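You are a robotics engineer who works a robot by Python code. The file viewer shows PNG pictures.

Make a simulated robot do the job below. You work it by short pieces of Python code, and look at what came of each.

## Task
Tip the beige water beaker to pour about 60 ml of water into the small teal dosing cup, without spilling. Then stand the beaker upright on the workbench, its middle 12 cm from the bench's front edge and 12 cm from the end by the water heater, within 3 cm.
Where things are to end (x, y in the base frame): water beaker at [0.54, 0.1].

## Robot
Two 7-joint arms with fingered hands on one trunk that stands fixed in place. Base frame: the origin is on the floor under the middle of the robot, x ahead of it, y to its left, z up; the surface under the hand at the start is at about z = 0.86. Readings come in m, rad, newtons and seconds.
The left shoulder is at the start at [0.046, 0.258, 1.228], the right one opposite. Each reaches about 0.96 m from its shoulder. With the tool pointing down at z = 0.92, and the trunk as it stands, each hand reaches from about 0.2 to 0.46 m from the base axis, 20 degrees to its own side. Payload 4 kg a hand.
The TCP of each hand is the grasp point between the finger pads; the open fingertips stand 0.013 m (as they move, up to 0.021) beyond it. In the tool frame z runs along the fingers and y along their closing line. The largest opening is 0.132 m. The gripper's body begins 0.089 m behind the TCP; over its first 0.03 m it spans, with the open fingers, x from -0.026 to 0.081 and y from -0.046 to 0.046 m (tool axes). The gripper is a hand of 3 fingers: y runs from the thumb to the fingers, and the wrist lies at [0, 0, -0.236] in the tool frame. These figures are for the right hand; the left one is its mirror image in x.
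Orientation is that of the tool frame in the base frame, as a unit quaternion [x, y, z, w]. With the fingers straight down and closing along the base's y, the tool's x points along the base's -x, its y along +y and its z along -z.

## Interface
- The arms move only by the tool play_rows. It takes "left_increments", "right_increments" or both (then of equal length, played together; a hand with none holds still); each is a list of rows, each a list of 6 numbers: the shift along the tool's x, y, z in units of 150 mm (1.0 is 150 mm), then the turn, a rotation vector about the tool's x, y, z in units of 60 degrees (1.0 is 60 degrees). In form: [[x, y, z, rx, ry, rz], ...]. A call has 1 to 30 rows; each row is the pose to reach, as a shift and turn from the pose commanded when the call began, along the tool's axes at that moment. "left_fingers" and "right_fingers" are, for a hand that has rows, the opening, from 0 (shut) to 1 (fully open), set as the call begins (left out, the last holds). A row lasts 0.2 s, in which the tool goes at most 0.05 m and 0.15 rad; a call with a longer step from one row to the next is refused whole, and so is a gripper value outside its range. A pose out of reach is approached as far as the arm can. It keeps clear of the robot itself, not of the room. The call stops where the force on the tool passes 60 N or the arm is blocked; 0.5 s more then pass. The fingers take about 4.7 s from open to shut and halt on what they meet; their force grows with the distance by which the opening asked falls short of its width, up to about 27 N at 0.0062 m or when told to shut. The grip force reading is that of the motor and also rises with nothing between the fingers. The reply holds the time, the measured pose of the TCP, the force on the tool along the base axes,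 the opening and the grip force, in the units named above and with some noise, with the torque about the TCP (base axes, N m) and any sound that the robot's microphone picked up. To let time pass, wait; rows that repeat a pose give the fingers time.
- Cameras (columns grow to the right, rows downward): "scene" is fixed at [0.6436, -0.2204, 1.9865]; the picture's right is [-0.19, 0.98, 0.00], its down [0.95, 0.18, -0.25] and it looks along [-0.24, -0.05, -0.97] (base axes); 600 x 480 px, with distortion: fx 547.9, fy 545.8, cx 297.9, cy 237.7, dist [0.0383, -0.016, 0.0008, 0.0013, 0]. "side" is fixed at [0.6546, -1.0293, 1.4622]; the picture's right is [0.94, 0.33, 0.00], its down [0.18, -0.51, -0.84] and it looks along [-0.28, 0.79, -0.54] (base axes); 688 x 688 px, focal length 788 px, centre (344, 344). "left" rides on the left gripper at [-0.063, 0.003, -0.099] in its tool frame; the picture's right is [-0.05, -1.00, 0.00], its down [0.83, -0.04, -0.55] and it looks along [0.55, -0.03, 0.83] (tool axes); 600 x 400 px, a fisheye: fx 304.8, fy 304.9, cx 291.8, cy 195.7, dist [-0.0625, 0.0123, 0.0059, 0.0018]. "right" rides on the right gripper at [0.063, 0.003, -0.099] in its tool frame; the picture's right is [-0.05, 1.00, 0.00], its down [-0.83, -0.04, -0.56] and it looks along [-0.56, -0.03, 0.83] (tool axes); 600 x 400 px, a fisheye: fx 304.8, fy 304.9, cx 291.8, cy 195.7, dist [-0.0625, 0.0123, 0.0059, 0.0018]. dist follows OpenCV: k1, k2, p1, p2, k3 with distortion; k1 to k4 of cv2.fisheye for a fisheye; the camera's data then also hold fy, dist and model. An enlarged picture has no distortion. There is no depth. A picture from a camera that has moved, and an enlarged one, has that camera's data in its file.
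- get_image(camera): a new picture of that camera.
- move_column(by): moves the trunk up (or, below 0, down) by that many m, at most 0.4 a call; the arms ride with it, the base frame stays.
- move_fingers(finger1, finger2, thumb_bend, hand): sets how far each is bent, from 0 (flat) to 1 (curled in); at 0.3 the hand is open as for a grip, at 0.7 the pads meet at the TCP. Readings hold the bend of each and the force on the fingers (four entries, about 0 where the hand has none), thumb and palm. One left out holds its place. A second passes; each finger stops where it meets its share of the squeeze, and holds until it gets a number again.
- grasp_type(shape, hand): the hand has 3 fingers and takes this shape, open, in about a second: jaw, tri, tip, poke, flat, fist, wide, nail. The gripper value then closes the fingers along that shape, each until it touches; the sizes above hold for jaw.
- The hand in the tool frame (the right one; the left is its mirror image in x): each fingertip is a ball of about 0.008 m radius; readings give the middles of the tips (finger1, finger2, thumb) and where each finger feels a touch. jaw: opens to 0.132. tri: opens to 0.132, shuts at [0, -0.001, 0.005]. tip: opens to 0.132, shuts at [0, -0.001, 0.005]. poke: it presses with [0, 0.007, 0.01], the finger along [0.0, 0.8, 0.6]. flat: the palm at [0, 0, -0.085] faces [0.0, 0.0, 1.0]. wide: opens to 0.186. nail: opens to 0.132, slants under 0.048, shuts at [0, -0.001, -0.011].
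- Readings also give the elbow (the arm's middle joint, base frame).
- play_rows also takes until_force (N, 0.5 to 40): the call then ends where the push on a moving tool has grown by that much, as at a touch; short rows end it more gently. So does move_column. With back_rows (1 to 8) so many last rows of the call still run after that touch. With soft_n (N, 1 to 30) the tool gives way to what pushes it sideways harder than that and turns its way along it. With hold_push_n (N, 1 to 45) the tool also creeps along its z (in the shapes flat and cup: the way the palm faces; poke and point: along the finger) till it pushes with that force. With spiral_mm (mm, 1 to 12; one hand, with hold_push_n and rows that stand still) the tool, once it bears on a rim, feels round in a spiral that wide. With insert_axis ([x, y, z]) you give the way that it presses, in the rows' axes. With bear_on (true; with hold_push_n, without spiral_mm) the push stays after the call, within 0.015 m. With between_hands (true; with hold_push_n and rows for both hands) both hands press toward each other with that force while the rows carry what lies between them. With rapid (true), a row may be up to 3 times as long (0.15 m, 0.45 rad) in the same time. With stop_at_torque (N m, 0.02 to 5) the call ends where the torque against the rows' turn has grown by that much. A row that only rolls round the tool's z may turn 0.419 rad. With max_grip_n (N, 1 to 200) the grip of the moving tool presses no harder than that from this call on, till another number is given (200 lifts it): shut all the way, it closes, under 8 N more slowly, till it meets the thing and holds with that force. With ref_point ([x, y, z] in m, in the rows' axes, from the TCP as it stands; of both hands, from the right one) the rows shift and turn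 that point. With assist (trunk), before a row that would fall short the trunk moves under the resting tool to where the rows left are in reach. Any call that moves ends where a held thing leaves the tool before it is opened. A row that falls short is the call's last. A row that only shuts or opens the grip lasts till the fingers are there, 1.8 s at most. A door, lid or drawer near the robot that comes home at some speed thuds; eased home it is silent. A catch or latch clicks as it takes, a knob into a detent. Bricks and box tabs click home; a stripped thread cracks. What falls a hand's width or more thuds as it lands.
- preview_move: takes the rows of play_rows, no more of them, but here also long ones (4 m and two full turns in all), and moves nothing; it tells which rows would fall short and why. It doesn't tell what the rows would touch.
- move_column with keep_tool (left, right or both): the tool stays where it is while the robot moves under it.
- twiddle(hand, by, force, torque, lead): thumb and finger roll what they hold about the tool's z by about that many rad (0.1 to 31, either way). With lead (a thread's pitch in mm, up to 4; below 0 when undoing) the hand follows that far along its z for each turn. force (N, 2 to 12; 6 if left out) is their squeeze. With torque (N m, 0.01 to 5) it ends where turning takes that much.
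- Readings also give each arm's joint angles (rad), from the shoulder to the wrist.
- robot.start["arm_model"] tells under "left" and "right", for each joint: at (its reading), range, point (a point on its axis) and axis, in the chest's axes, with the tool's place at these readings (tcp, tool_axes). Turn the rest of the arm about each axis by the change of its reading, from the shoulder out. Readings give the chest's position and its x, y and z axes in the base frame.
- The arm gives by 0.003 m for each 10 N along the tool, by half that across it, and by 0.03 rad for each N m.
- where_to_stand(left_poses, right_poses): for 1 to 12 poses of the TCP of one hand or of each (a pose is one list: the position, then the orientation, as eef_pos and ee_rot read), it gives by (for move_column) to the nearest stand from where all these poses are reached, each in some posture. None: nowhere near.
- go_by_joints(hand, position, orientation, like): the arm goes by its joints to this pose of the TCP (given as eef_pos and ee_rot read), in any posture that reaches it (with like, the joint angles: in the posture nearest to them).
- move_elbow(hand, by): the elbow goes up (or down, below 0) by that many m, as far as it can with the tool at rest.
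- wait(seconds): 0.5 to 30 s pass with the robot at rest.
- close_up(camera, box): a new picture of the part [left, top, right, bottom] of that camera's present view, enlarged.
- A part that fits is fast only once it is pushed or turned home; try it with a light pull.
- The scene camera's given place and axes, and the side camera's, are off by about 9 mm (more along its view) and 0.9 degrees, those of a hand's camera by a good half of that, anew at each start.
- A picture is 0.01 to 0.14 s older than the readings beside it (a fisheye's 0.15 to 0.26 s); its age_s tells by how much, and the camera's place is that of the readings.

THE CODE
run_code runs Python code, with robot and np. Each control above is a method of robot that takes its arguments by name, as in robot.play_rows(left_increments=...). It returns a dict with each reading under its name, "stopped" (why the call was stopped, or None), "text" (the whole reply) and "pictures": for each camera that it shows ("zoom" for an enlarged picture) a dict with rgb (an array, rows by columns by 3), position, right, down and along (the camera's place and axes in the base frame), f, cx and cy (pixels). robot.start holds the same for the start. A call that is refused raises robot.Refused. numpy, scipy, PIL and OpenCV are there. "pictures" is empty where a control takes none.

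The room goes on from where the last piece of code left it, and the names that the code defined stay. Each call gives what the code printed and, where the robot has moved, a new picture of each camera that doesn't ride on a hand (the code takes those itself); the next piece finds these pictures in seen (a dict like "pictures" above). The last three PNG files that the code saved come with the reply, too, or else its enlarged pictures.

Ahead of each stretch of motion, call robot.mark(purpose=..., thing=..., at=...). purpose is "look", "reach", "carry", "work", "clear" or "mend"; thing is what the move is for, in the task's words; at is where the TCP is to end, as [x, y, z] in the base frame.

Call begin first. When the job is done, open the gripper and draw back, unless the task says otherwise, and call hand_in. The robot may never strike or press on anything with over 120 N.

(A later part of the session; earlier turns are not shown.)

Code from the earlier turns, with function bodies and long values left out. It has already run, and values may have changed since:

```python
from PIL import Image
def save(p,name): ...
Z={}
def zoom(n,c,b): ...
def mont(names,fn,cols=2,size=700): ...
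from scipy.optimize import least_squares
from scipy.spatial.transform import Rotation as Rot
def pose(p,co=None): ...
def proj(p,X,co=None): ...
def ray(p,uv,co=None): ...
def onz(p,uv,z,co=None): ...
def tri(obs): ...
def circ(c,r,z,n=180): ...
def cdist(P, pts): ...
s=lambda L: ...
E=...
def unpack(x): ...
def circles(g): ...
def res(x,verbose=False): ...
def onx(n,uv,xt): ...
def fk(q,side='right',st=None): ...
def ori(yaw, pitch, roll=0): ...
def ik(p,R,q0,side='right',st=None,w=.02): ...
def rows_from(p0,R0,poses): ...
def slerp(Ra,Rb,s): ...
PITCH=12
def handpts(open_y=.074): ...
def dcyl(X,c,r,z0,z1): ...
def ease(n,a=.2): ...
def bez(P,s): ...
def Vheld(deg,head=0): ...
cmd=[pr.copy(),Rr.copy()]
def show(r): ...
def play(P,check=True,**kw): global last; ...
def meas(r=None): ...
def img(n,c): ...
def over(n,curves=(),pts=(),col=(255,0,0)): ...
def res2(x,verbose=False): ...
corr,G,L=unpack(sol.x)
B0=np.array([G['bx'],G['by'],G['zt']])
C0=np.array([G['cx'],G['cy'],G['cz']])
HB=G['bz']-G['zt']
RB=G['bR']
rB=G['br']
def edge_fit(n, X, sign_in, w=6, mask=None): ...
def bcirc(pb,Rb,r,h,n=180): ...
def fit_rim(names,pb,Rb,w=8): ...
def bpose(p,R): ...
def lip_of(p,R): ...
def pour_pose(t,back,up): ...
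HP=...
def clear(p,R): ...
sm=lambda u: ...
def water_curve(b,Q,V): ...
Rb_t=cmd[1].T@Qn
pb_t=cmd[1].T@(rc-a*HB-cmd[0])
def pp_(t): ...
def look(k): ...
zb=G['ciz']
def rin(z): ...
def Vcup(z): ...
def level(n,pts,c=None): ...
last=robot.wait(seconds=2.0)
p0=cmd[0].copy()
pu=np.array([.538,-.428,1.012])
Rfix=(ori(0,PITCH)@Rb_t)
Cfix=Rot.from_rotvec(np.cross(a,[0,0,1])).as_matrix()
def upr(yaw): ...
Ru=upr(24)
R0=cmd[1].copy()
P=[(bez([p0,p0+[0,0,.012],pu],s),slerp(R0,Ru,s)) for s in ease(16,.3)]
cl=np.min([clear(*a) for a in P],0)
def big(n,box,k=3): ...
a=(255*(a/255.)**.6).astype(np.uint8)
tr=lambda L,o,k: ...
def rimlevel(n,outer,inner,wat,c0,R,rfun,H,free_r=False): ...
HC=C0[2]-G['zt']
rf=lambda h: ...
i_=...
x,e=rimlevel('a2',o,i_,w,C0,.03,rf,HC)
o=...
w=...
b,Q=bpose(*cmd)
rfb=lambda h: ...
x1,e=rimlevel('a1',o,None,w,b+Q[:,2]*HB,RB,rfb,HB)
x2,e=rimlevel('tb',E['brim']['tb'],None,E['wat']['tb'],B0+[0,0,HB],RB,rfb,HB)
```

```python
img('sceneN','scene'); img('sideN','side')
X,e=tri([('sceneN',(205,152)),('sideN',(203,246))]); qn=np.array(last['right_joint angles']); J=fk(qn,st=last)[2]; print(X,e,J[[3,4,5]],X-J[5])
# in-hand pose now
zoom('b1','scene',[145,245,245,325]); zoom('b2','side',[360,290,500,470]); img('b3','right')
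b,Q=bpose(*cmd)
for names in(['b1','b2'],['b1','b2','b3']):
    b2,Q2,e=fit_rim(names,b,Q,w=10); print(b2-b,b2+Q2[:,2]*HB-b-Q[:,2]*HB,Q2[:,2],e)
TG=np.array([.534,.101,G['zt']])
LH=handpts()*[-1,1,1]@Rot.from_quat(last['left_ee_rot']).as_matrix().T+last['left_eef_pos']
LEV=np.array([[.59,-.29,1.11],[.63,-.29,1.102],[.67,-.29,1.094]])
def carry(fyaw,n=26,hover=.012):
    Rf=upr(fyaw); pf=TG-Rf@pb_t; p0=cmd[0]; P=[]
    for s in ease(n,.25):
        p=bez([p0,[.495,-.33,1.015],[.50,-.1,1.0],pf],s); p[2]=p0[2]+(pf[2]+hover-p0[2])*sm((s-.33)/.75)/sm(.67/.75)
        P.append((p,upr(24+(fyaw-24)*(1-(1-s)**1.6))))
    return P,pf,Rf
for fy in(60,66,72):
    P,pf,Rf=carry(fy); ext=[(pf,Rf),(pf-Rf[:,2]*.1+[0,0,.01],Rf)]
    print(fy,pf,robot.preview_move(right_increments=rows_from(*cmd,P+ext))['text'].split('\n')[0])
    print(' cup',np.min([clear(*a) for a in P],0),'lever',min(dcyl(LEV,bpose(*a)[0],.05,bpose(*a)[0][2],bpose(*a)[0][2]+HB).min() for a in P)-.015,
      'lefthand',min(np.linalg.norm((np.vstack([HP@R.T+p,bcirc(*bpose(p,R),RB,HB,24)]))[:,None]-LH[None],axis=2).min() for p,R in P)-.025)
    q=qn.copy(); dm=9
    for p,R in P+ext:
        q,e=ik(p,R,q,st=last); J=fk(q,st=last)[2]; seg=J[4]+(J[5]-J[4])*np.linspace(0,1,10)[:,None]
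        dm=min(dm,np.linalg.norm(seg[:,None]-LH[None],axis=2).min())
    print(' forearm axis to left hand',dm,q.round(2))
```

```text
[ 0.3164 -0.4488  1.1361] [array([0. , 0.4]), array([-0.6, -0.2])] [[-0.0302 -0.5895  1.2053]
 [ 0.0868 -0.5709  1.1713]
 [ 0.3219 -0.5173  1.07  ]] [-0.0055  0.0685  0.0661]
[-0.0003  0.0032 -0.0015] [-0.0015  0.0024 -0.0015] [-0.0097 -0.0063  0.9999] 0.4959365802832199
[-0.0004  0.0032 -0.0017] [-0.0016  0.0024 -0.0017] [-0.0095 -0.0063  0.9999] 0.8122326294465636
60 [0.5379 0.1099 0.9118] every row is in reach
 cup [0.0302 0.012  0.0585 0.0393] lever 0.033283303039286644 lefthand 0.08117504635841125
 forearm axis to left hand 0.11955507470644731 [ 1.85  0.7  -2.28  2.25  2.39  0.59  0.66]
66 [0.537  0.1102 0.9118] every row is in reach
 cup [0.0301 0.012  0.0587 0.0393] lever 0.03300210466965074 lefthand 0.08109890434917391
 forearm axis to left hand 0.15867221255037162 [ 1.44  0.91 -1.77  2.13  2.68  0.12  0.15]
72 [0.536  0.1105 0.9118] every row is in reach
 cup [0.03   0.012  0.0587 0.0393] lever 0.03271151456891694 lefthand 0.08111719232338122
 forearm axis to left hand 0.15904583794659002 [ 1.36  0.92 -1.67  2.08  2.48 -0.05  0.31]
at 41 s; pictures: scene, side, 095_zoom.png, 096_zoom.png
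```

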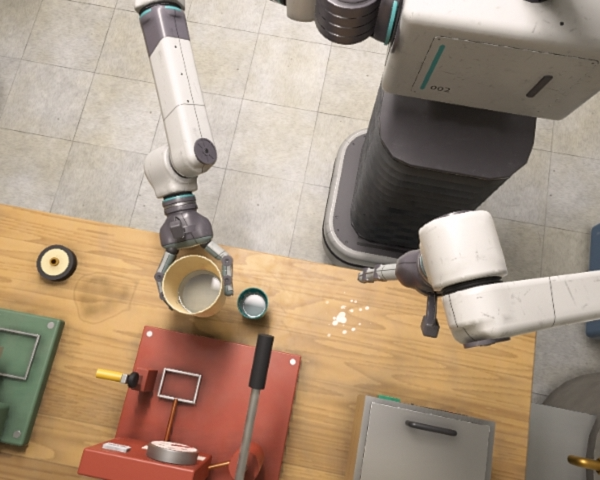

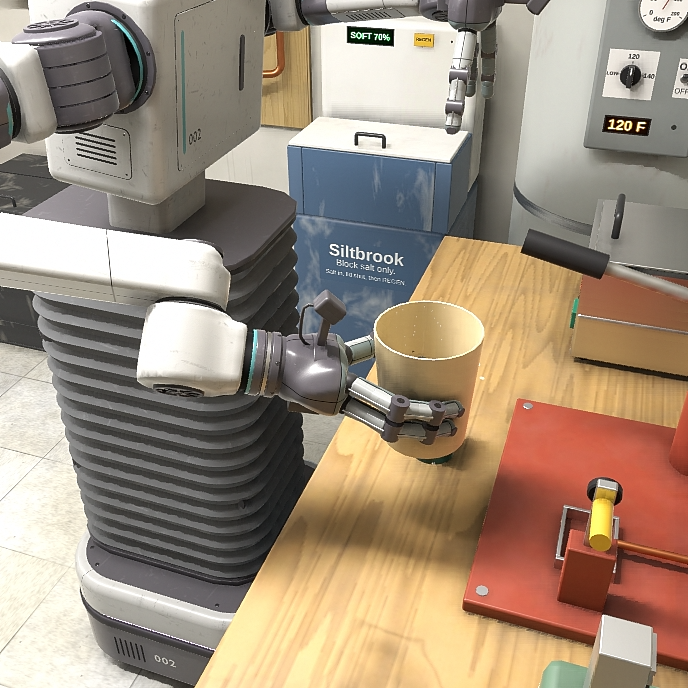

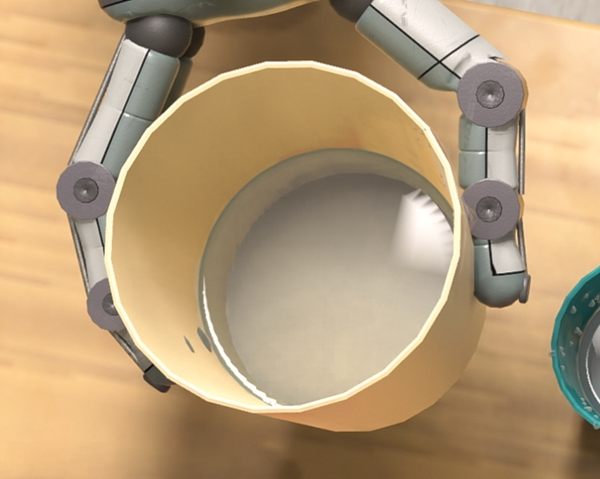

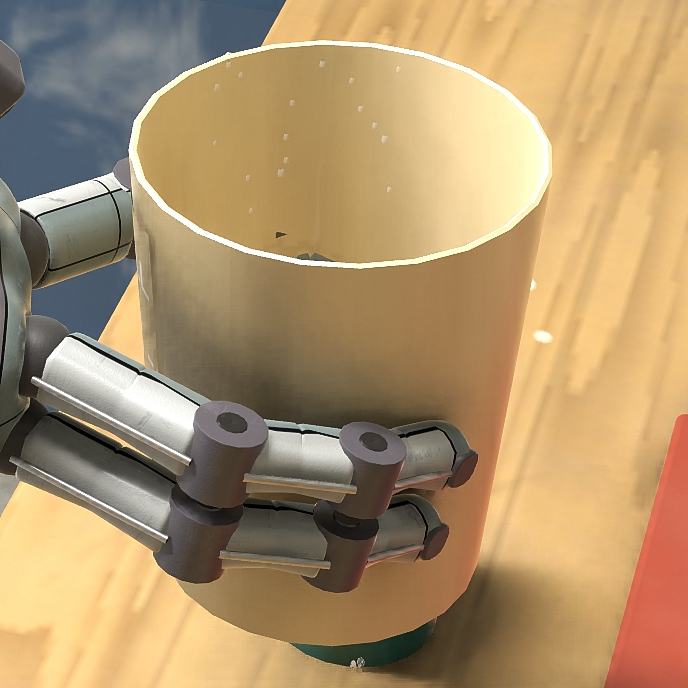

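```python
Rb_t=cmd[1].T@Q2; pb_t=cmd[1].T@(b2-cmd[0])
a=(ori(0,PITCH)@Rb_t)[:,2]; Cfix=Rot.from_rotvec(np.cross(a,[0,0,1])).as_matrix(); print('in-hand tilt',np.degrees(np.arccos(a[2])))
P,pf,Rf=carry(66,n=26,hover=.010)
robot.mark(purpose="carry",thing="beige water beaker to its spot on the workbench",at=[float(v) for v in pf])
play(P)
zoom('c1','scene',[400,290,560,420]); zoom('c2','side',[400,170,570,340]); zoom('c4','left',[80,5,280,140]); img('c3','right')
b,Q=bpose(*cmd); cur=[bcirc(b,Q,RB,HB),bcirc(b,Q,rB,0)]
mont([over(n,cur) for n in['c1','c2','c3','c4']],'m.png')
```

```text
in-hand tilt 1.7974845856478718
t 47.6 stopped None pos [0.5394 0.11   0.9252] err [-0.0002  0.0013  0.0018] roterr deg [-0.04  0.09 -0.28]
time_s: 47.6
left_eef_pos: [0.4829, -0.085, 1.1828]
right_eef_pos: [0.5394, 0.11, 0.9252]
right_ee_rot: [0.662, 0.426, 0.517, -0.336]
right_contact_force: [0.6, 0.5, -2.5]
right_wrist_torque: [0.06, 0.01, 0.01]
right_gripper_width: 0.0795
right_grasp_force: 15.9
right_shape: jaw
right_bend: [0.46, 0.46, 0.46]
right_finger forces: [8.5, 8.9, 0.1, 0.0, 16.8, 0.1]
right_fingertips: [[0.0122, 0.0482, 0.0049], [-0.0124, 0.0466, 0.0053], [-0.0002, -0.0495, 0.0042]]
right_touch: [[0.012, 0.0434, 0.0035], [-0.0117, 0.0413, 0.0052], [-0.0001, -0.0441, -0.0058]]
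right_joint angles: [1.529, 0.571, -1.902, 1.925, 2.56, 0.279, 0.387]
right_elbow: [0.3453, -0.4153, 1.173]
right joints allow a turn about the tool's z of: [2.967, -4.189]
trunk travel left (down, up): [-0.259, 0.203]
chest position: [0.0113, -0.0018, 1.2307]
chest axes: [[0.9938, 0.0001, -0.1114], [0.0, 1.0, 0.0006], [0.1114, -0.0006, 0.9938]]
at 48 s; pictures: scene, side, m.png
```

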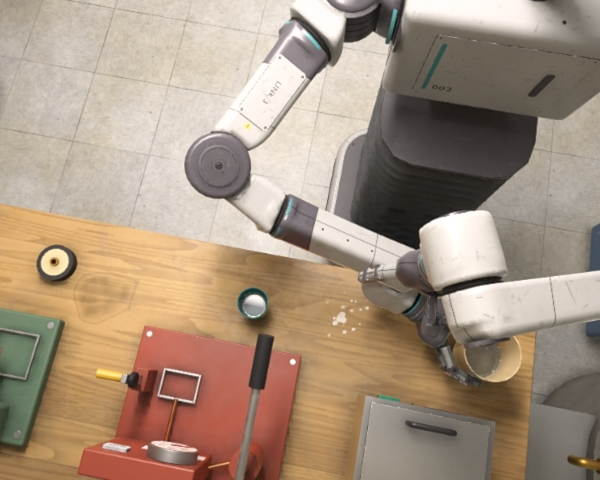

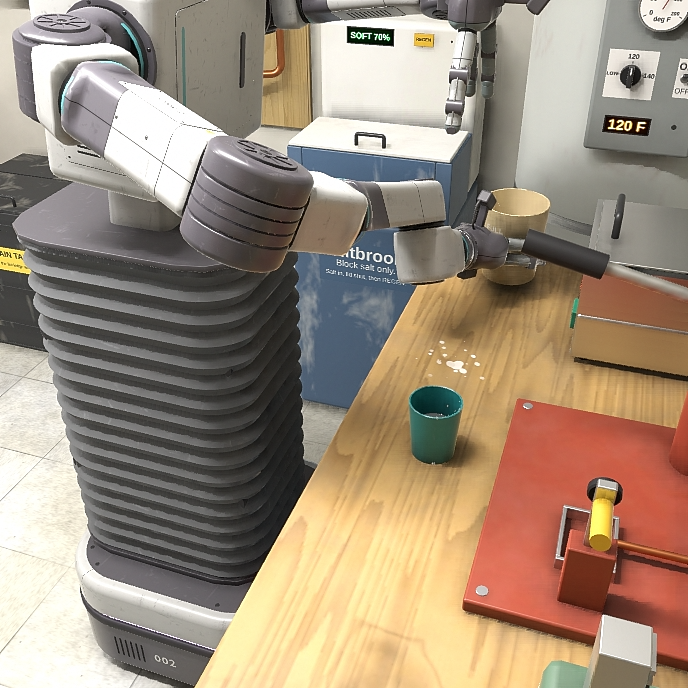

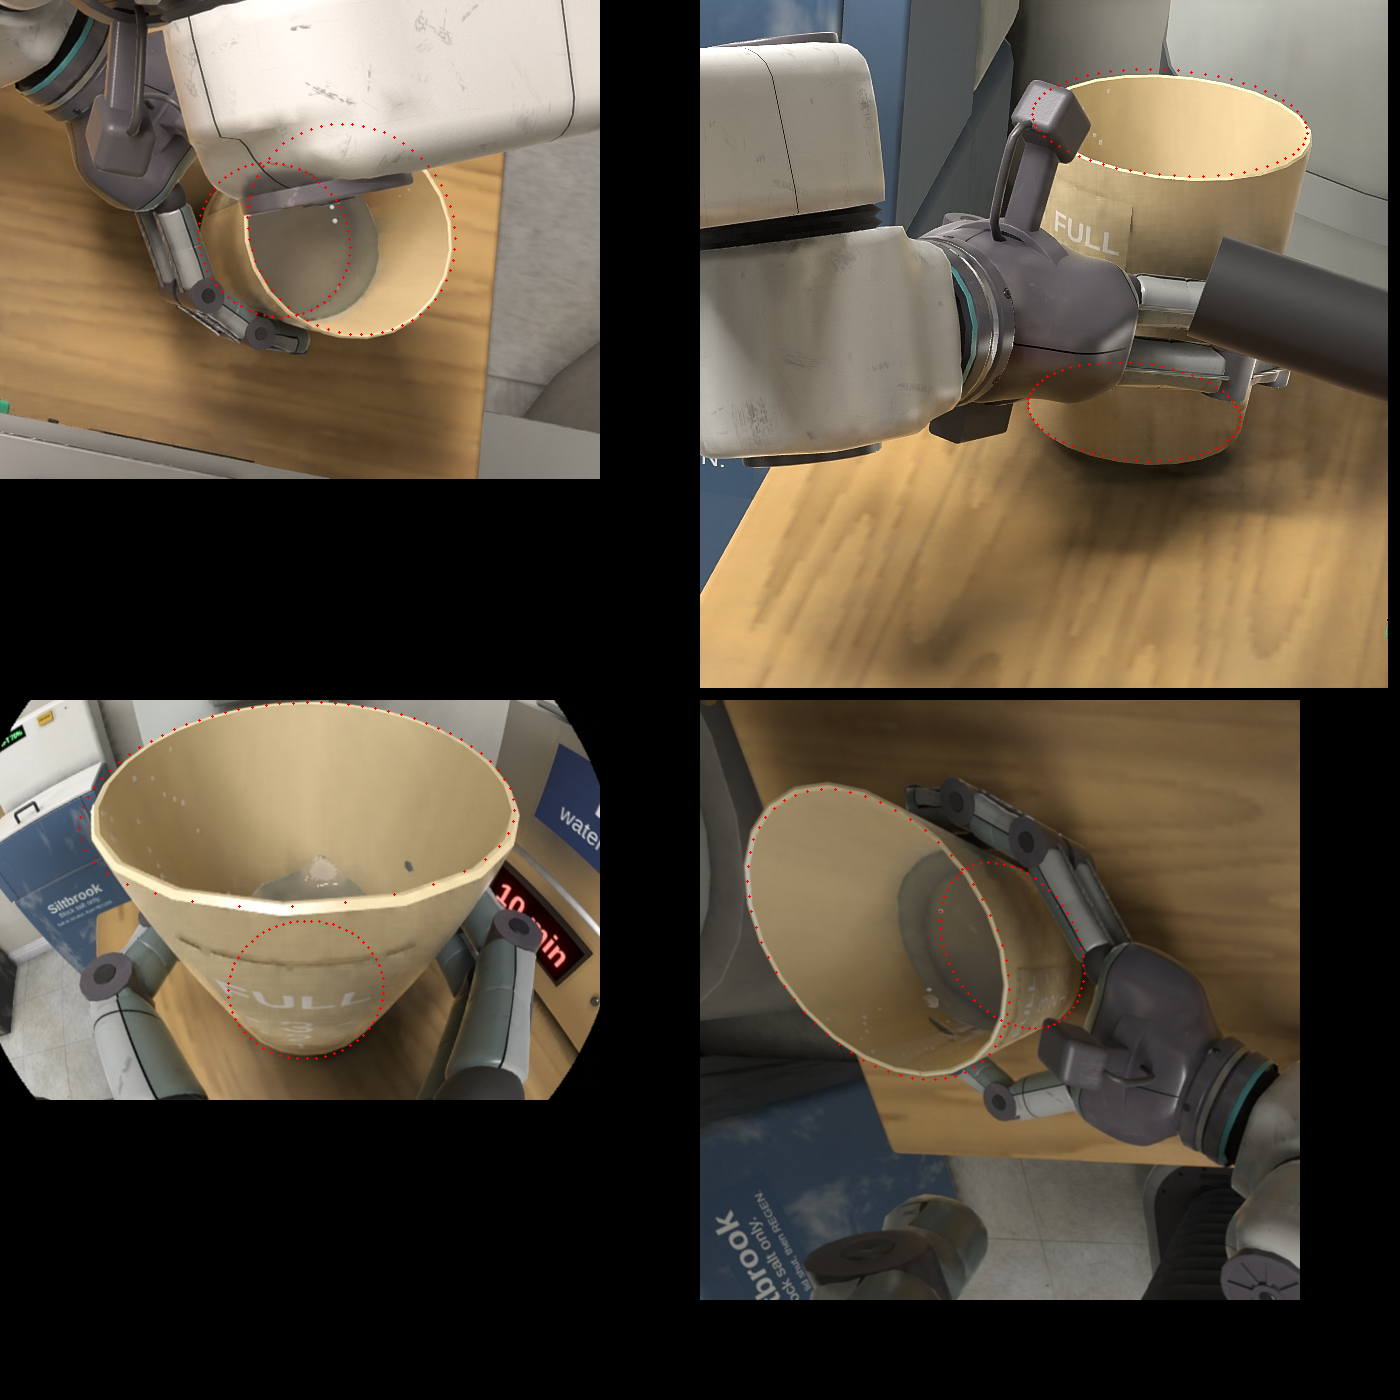

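```python
p0=cmd[0].copy()
P=[(p0-[0,0,d],Rf) for d in [.002,.0045,.007,.0085,.010,.011,.012,.013,.014,.015,.016]]
robot.mark(purpose="carry",thing="set the beige water beaker down on the workbench",at=[float(v) for v in pf])
play(P,until_force=2.5)
zoom('c1','scene',[400,290,560,420]); zoom('c2','side',[440,180,570,310]); zoom('c4','left',[80,5,280,140]); img('c3','right')
mont(['c1','c2','c3','c4'],'m.png')
```

```text
t 50.3 stopped stopped in row 7 (right hand): the force on the tool changed by as much as was asked; the commanded pose now lies on the row's line, as far along as the tool got pos [0.5402 0.11   0.9149] err [0.0006 0.0013 0.0075] roterr deg [-0.1   0.05 -0.2 ]
time_s: 50.3
left_eef_pos: [0.4831, -0.0852, 1.1826]
right_eef_pos: [0.5402, 0.11, 0.9149]
right_ee_rot: [0.662, 0.427, 0.517, -0.336]
right_contact_force: [0.4, -0.8, -1.1]
right_wrist_torque: [-0.01, -0.07, -0.02]
right_gripper_width: 0.0795
right_grasp_force: 16.0
right_shape: jaw
right_bend: [0.46, 0.46, 0.46]
right_finger forces: [8.5, 8.8, 0.1, 0.0, 16.7, 0.1]
right_fingertips: [[0.0122, 0.0482, 0.0049], [-0.0124, 0.0466, 0.0053], [-0.0002, -0.0495, 0.0042]]
right_touch: [[0.0124, 0.043, 0.0051], [-0.0111, 0.0413, 0.0057], [0.0001, -0.0451, -0.0062]]
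right_joint angles: [1.499, 0.567, -1.894, 1.909, 2.534, 0.276, 0.387]
right_elbow: [0.3412, -0.4139, 1.1641]
right joints allow a turn about the tool's z of: [2.967, -4.189]
trunk travel left (down, up): [-0.259, 0.203]
chest position: [0.0112, -0.0021, 1.2307]
chest axes: [[0.9938, 0.0001, -0.1113], [0.0, 1.0, 0.0008], [0.1113, -0.0008, 0.9938]]
stopped in row 7 (right hand): the force on the tool changed by as much as was asked; the commanded pose now lies on the row's line, as far along as the tool got
at 50 s; pictures: scene, side, m.png
```

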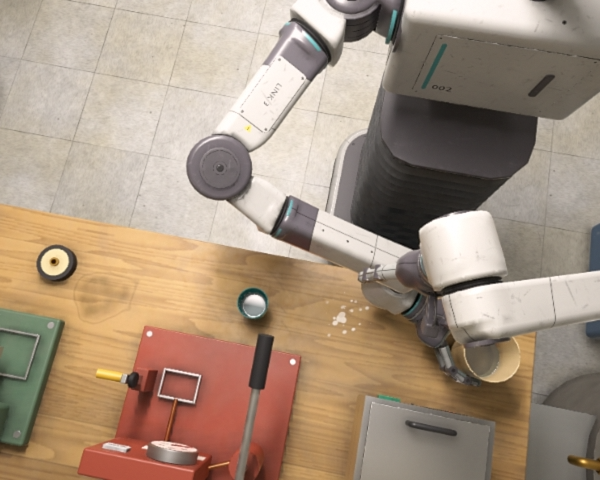

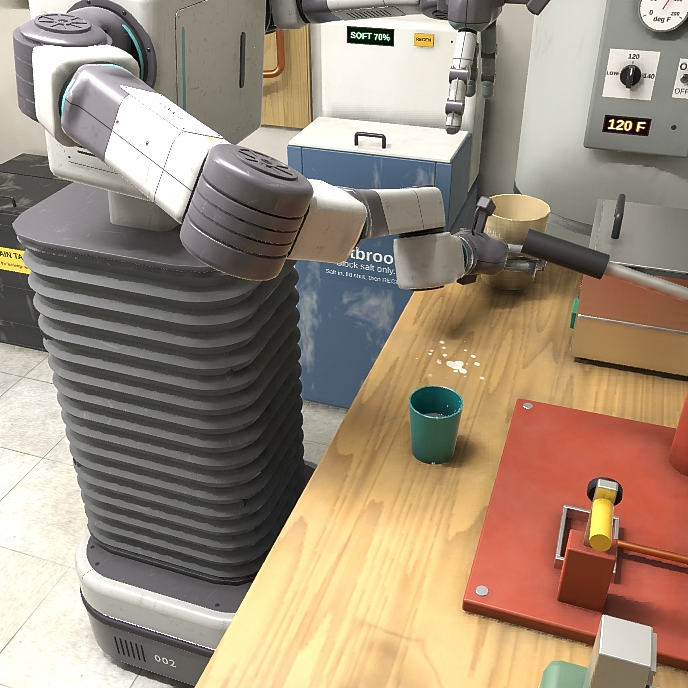

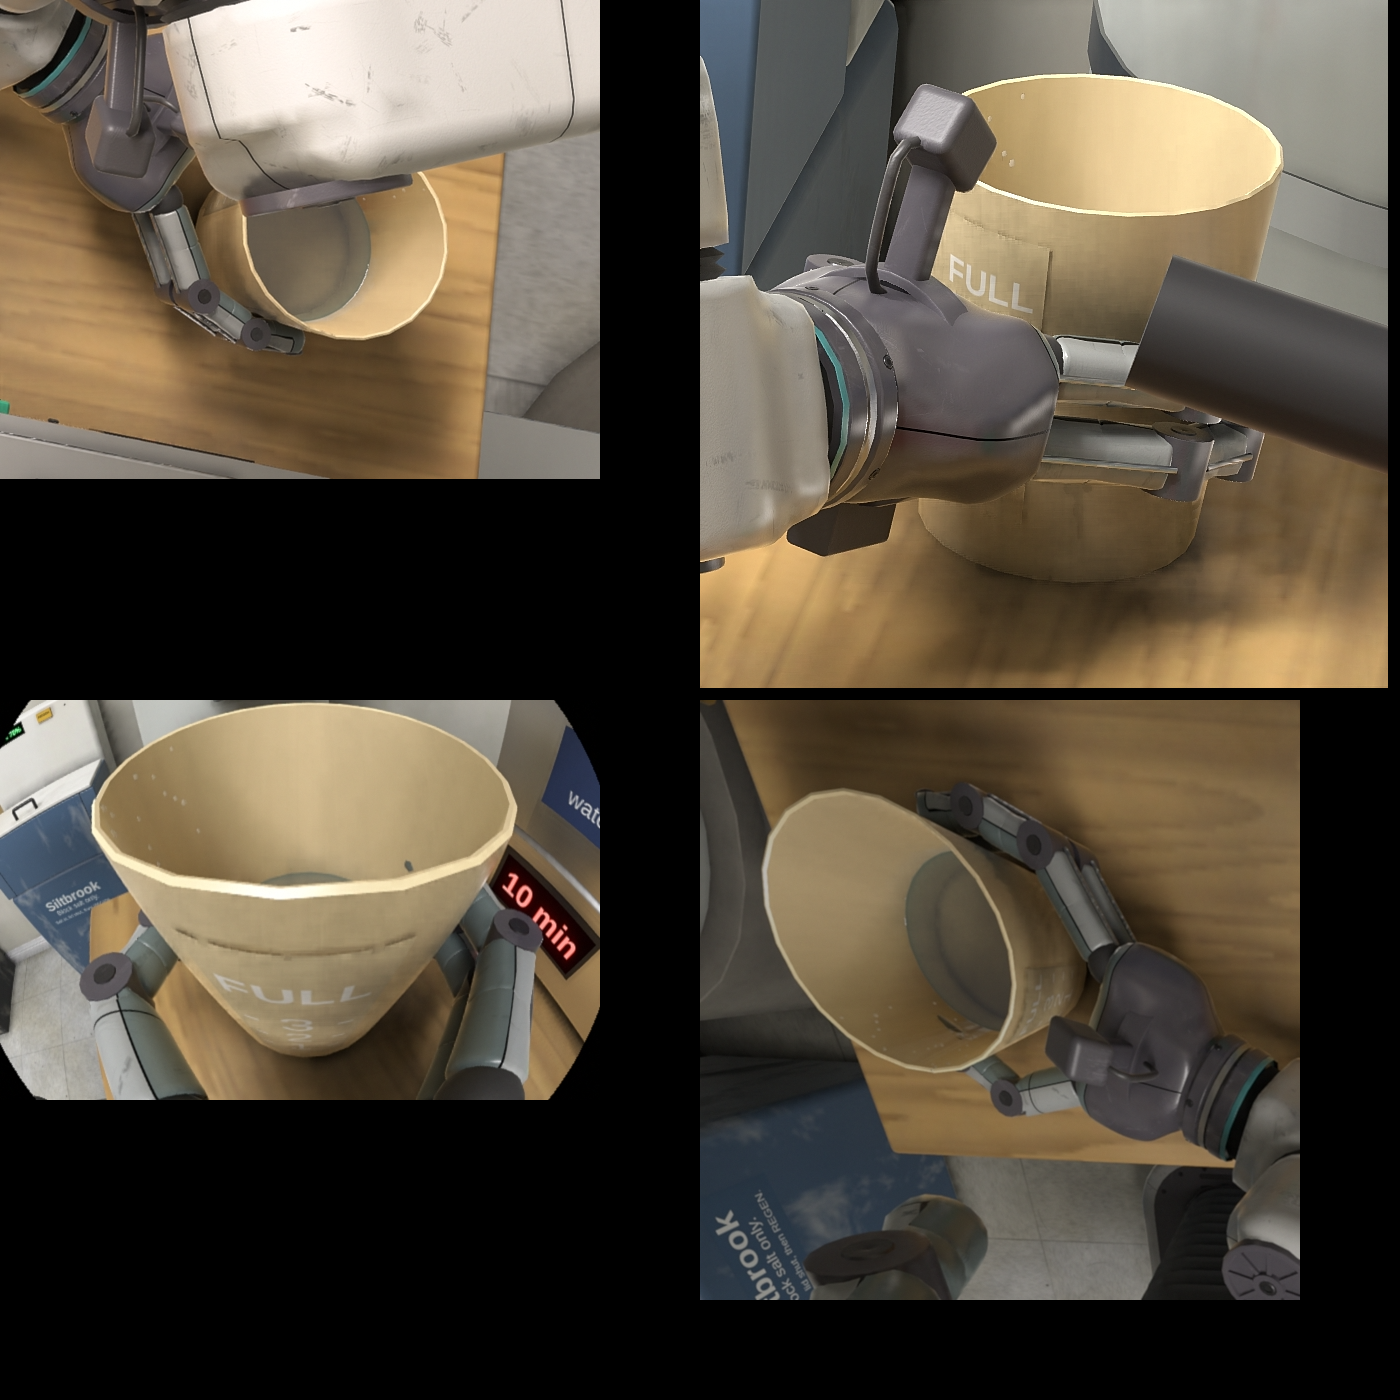

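```python
cmd[0]=np.array([cmd[0][0],cmd[0][1],last['right_eef_pos'][2]-.001])
p0=cmd[0].copy(); pend=p0-Rf[:,2]*.14+[0,0,.005]
P=[(p0+(pend-p0)*s,Rf) for s in ease(9,.35)]
print(robot.preview_move(right_increments=rows_from(*cmd,P))['text'])
robot.mark(purpose="clear",thing="beige water beaker",at=[float(v) for v in pend])
r=play([(p0,Rf)],check=False,right_fingers=1.0)
if r['right_gripper_width']>.12: play(P)
zoom('d1','scene',[400,290,560,420]); zoom('d2','side',[440,180,570,310]); zoom('d4','left',[80,5,280,140]); zoom('d3','side',[380,370,495,485])
mont(['d1','d2','d3','d4'],'m.png')
```

```text
every row is in reach
right fingertips at the last pose, as now bent (base frame): [[0.531, -0.027, 0.963], [0.527, -0.032, 0.94], [0.44, 0.009, 0.952]]
t 51.9 stopped None pos [0.54   0.11   0.9145] err [0.0004 0.0013 0.0006] roterr deg [-0.04  0.09 -0.28]
time_s: 51.9
left_eef_pos: [0.4829, -0.0852, 1.1828]
right_eef_pos: [0.54, 0.11, 0.9145]
right_ee_rot: [0.662, 0.426, 0.517, -0.336]
right_contact_force: [0.4, 0.3, 0.1]
right_mean force: [0.0, -0.24, -0.05]
right_wrist_torque: [0.0, 0.02, -0.01]
right_gripper_width: 0.1316
right_grasp_force: 0.1
right_shape: jaw
right_bend: [0.3, 0.29, 0.3]
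right_finger forces: [0.1, 0.0, 0.1, 0.0, 0.0, 0.0]
right_fingertips: [[0.0119, 0.0738, 0.0046], [-0.0117, 0.075, 0.0049], [0.0004, -0.0757, 0.0037]]
right_joint angles: [1.497, 0.567, -1.892, 1.908, 2.532, 0.274, 0.389]
right_elbow: [0.3412, -0.4139, 1.1641]
right joints allow a turn about the tool's z of: [2.967, -4.189]
trunk travel left (down, up): [-0.259, 0.203]
chest position: [0.011, -0.0021, 1.2308]
chest axes: [[0.9938, 0.0001, -0.1112], [0.0, 1.0, 0.0008], [0.1112, -0.0008, 0.9938]]
t 54.2 stopped None pos [ 0.4842 -0.0149  0.9534] err [-0.0002  0.0006  0.0011] roterr deg [-0.04  0.09 -0.28]
time_s: 54.2
left_eef_pos: [0.483, -0.0853, 1.1827]
right_eef_pos: [0.4842, -0.0149, 0.9534]
right_ee_rot: [0.662, 0.426, 0.517, -0.336]
right_contact_force: [0.3, -0.3, 0.0]
right_wrist_torque: [-0.02, 0.01, 0.0]
right_gripper_width: 0.1317
right_grasp_force: 0.0
right_shape: jaw
right_bend: [0.3, 0.29, 0.3]
right_finger forces: [0.0, 0.2, 0.1, 0.1, 0.0, 0.0]
right_fingertips: [[0.0119, 0.0738, 0.0046], [-0.0121, 0.0743, 0.0061], [0.0004, -0.0757, 0.0037]]
right_joint angles: [1.541, 1.018, -1.902, 2.25, 2.456, 0.152, 0.377]
right_elbow: [0.2466, -0.5316, 1.1902]
right joints allow a turn about the tool's z of: [2.967, -4.014]
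trunk travel left (down, up): [-0.259, 0.203]
chest position: [0.0108, -0.0016, 1.2312]
chest axes: [[0.9938, 0.0002, -0.1108], [0.0, 1.0, 0.0014], [0.1108, -0.0013, 0.9938]]
at 54 s; pictures: scene, side, m.png
```

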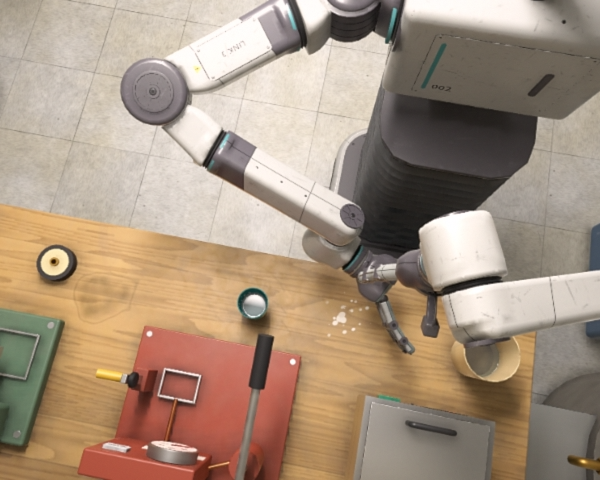

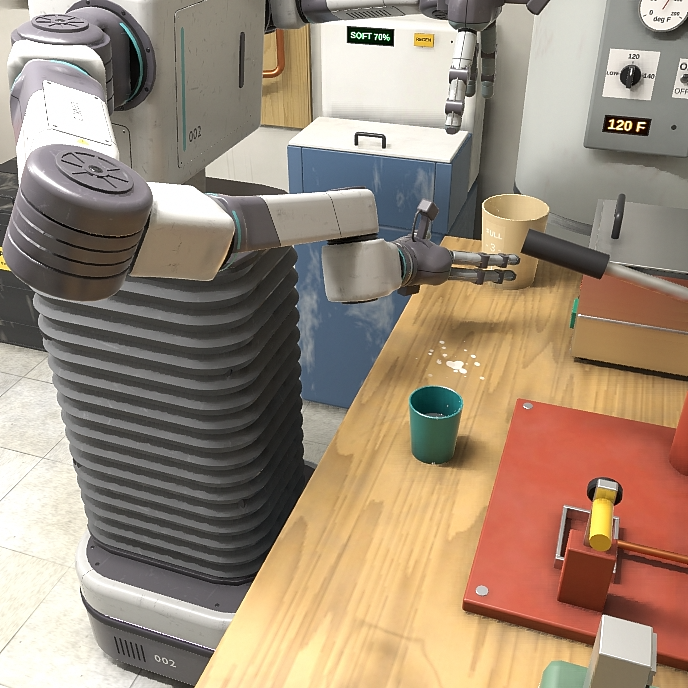

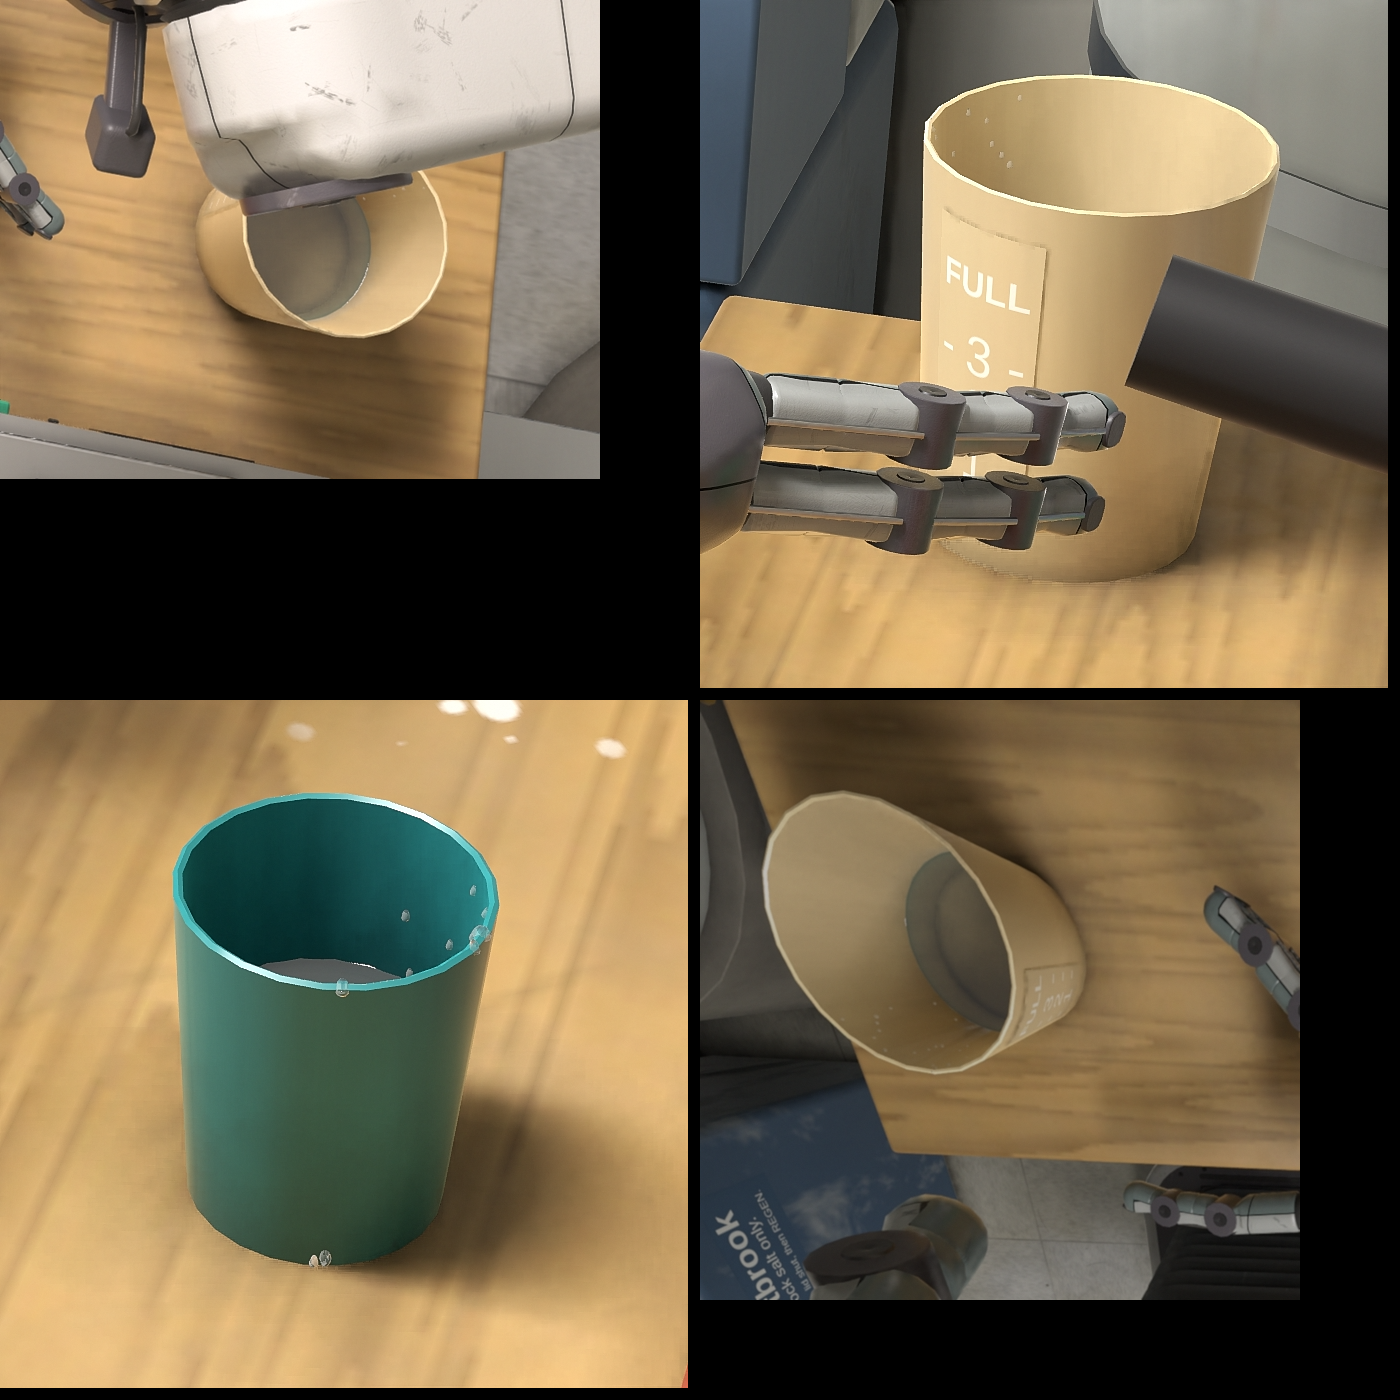

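```python
b3,Q3,e=fit_rim(['d2','d4'],TG,np.eye(3),w=14); print('beaker',b3,b3+Q3[:,2]*HB,Q3[:,2],e)
print('front',onz(Z['d4'],[(200,452),(400,461)],G['zt']),'end',onz(Z['d1'],[(503,170),(480,460)],G['zt']))
print('side level',level('d3',[(265,264),(290,259),(320,258),(350,260),(380,268),(402,277)]))
p,R=meas(); print('hand clearance',dcyl(handpts()@R.T+p,b3,.05,.86,.98).min()-.01)
```

```text
beaker [0.5355 0.1031 0.8561] [0.5345 0.1033 0.9767] [-0.0078  0.002   1.    ] 0.739608242645082
front [[0.4067 0.2189 0.8586]
 [0.4067 0.0746 0.8586]] end [[0.4725 0.2235 0.8586]
 [0.6269 0.224  0.8586]]
side level (np.float64(0.0314), np.float64(57.0), np.float64(0.6))
hand clearance 0.08104776122332247
at 54 s; pictures: none, as the robot has not moved
```

Request:
hand_in()

```text
Handed in.
```

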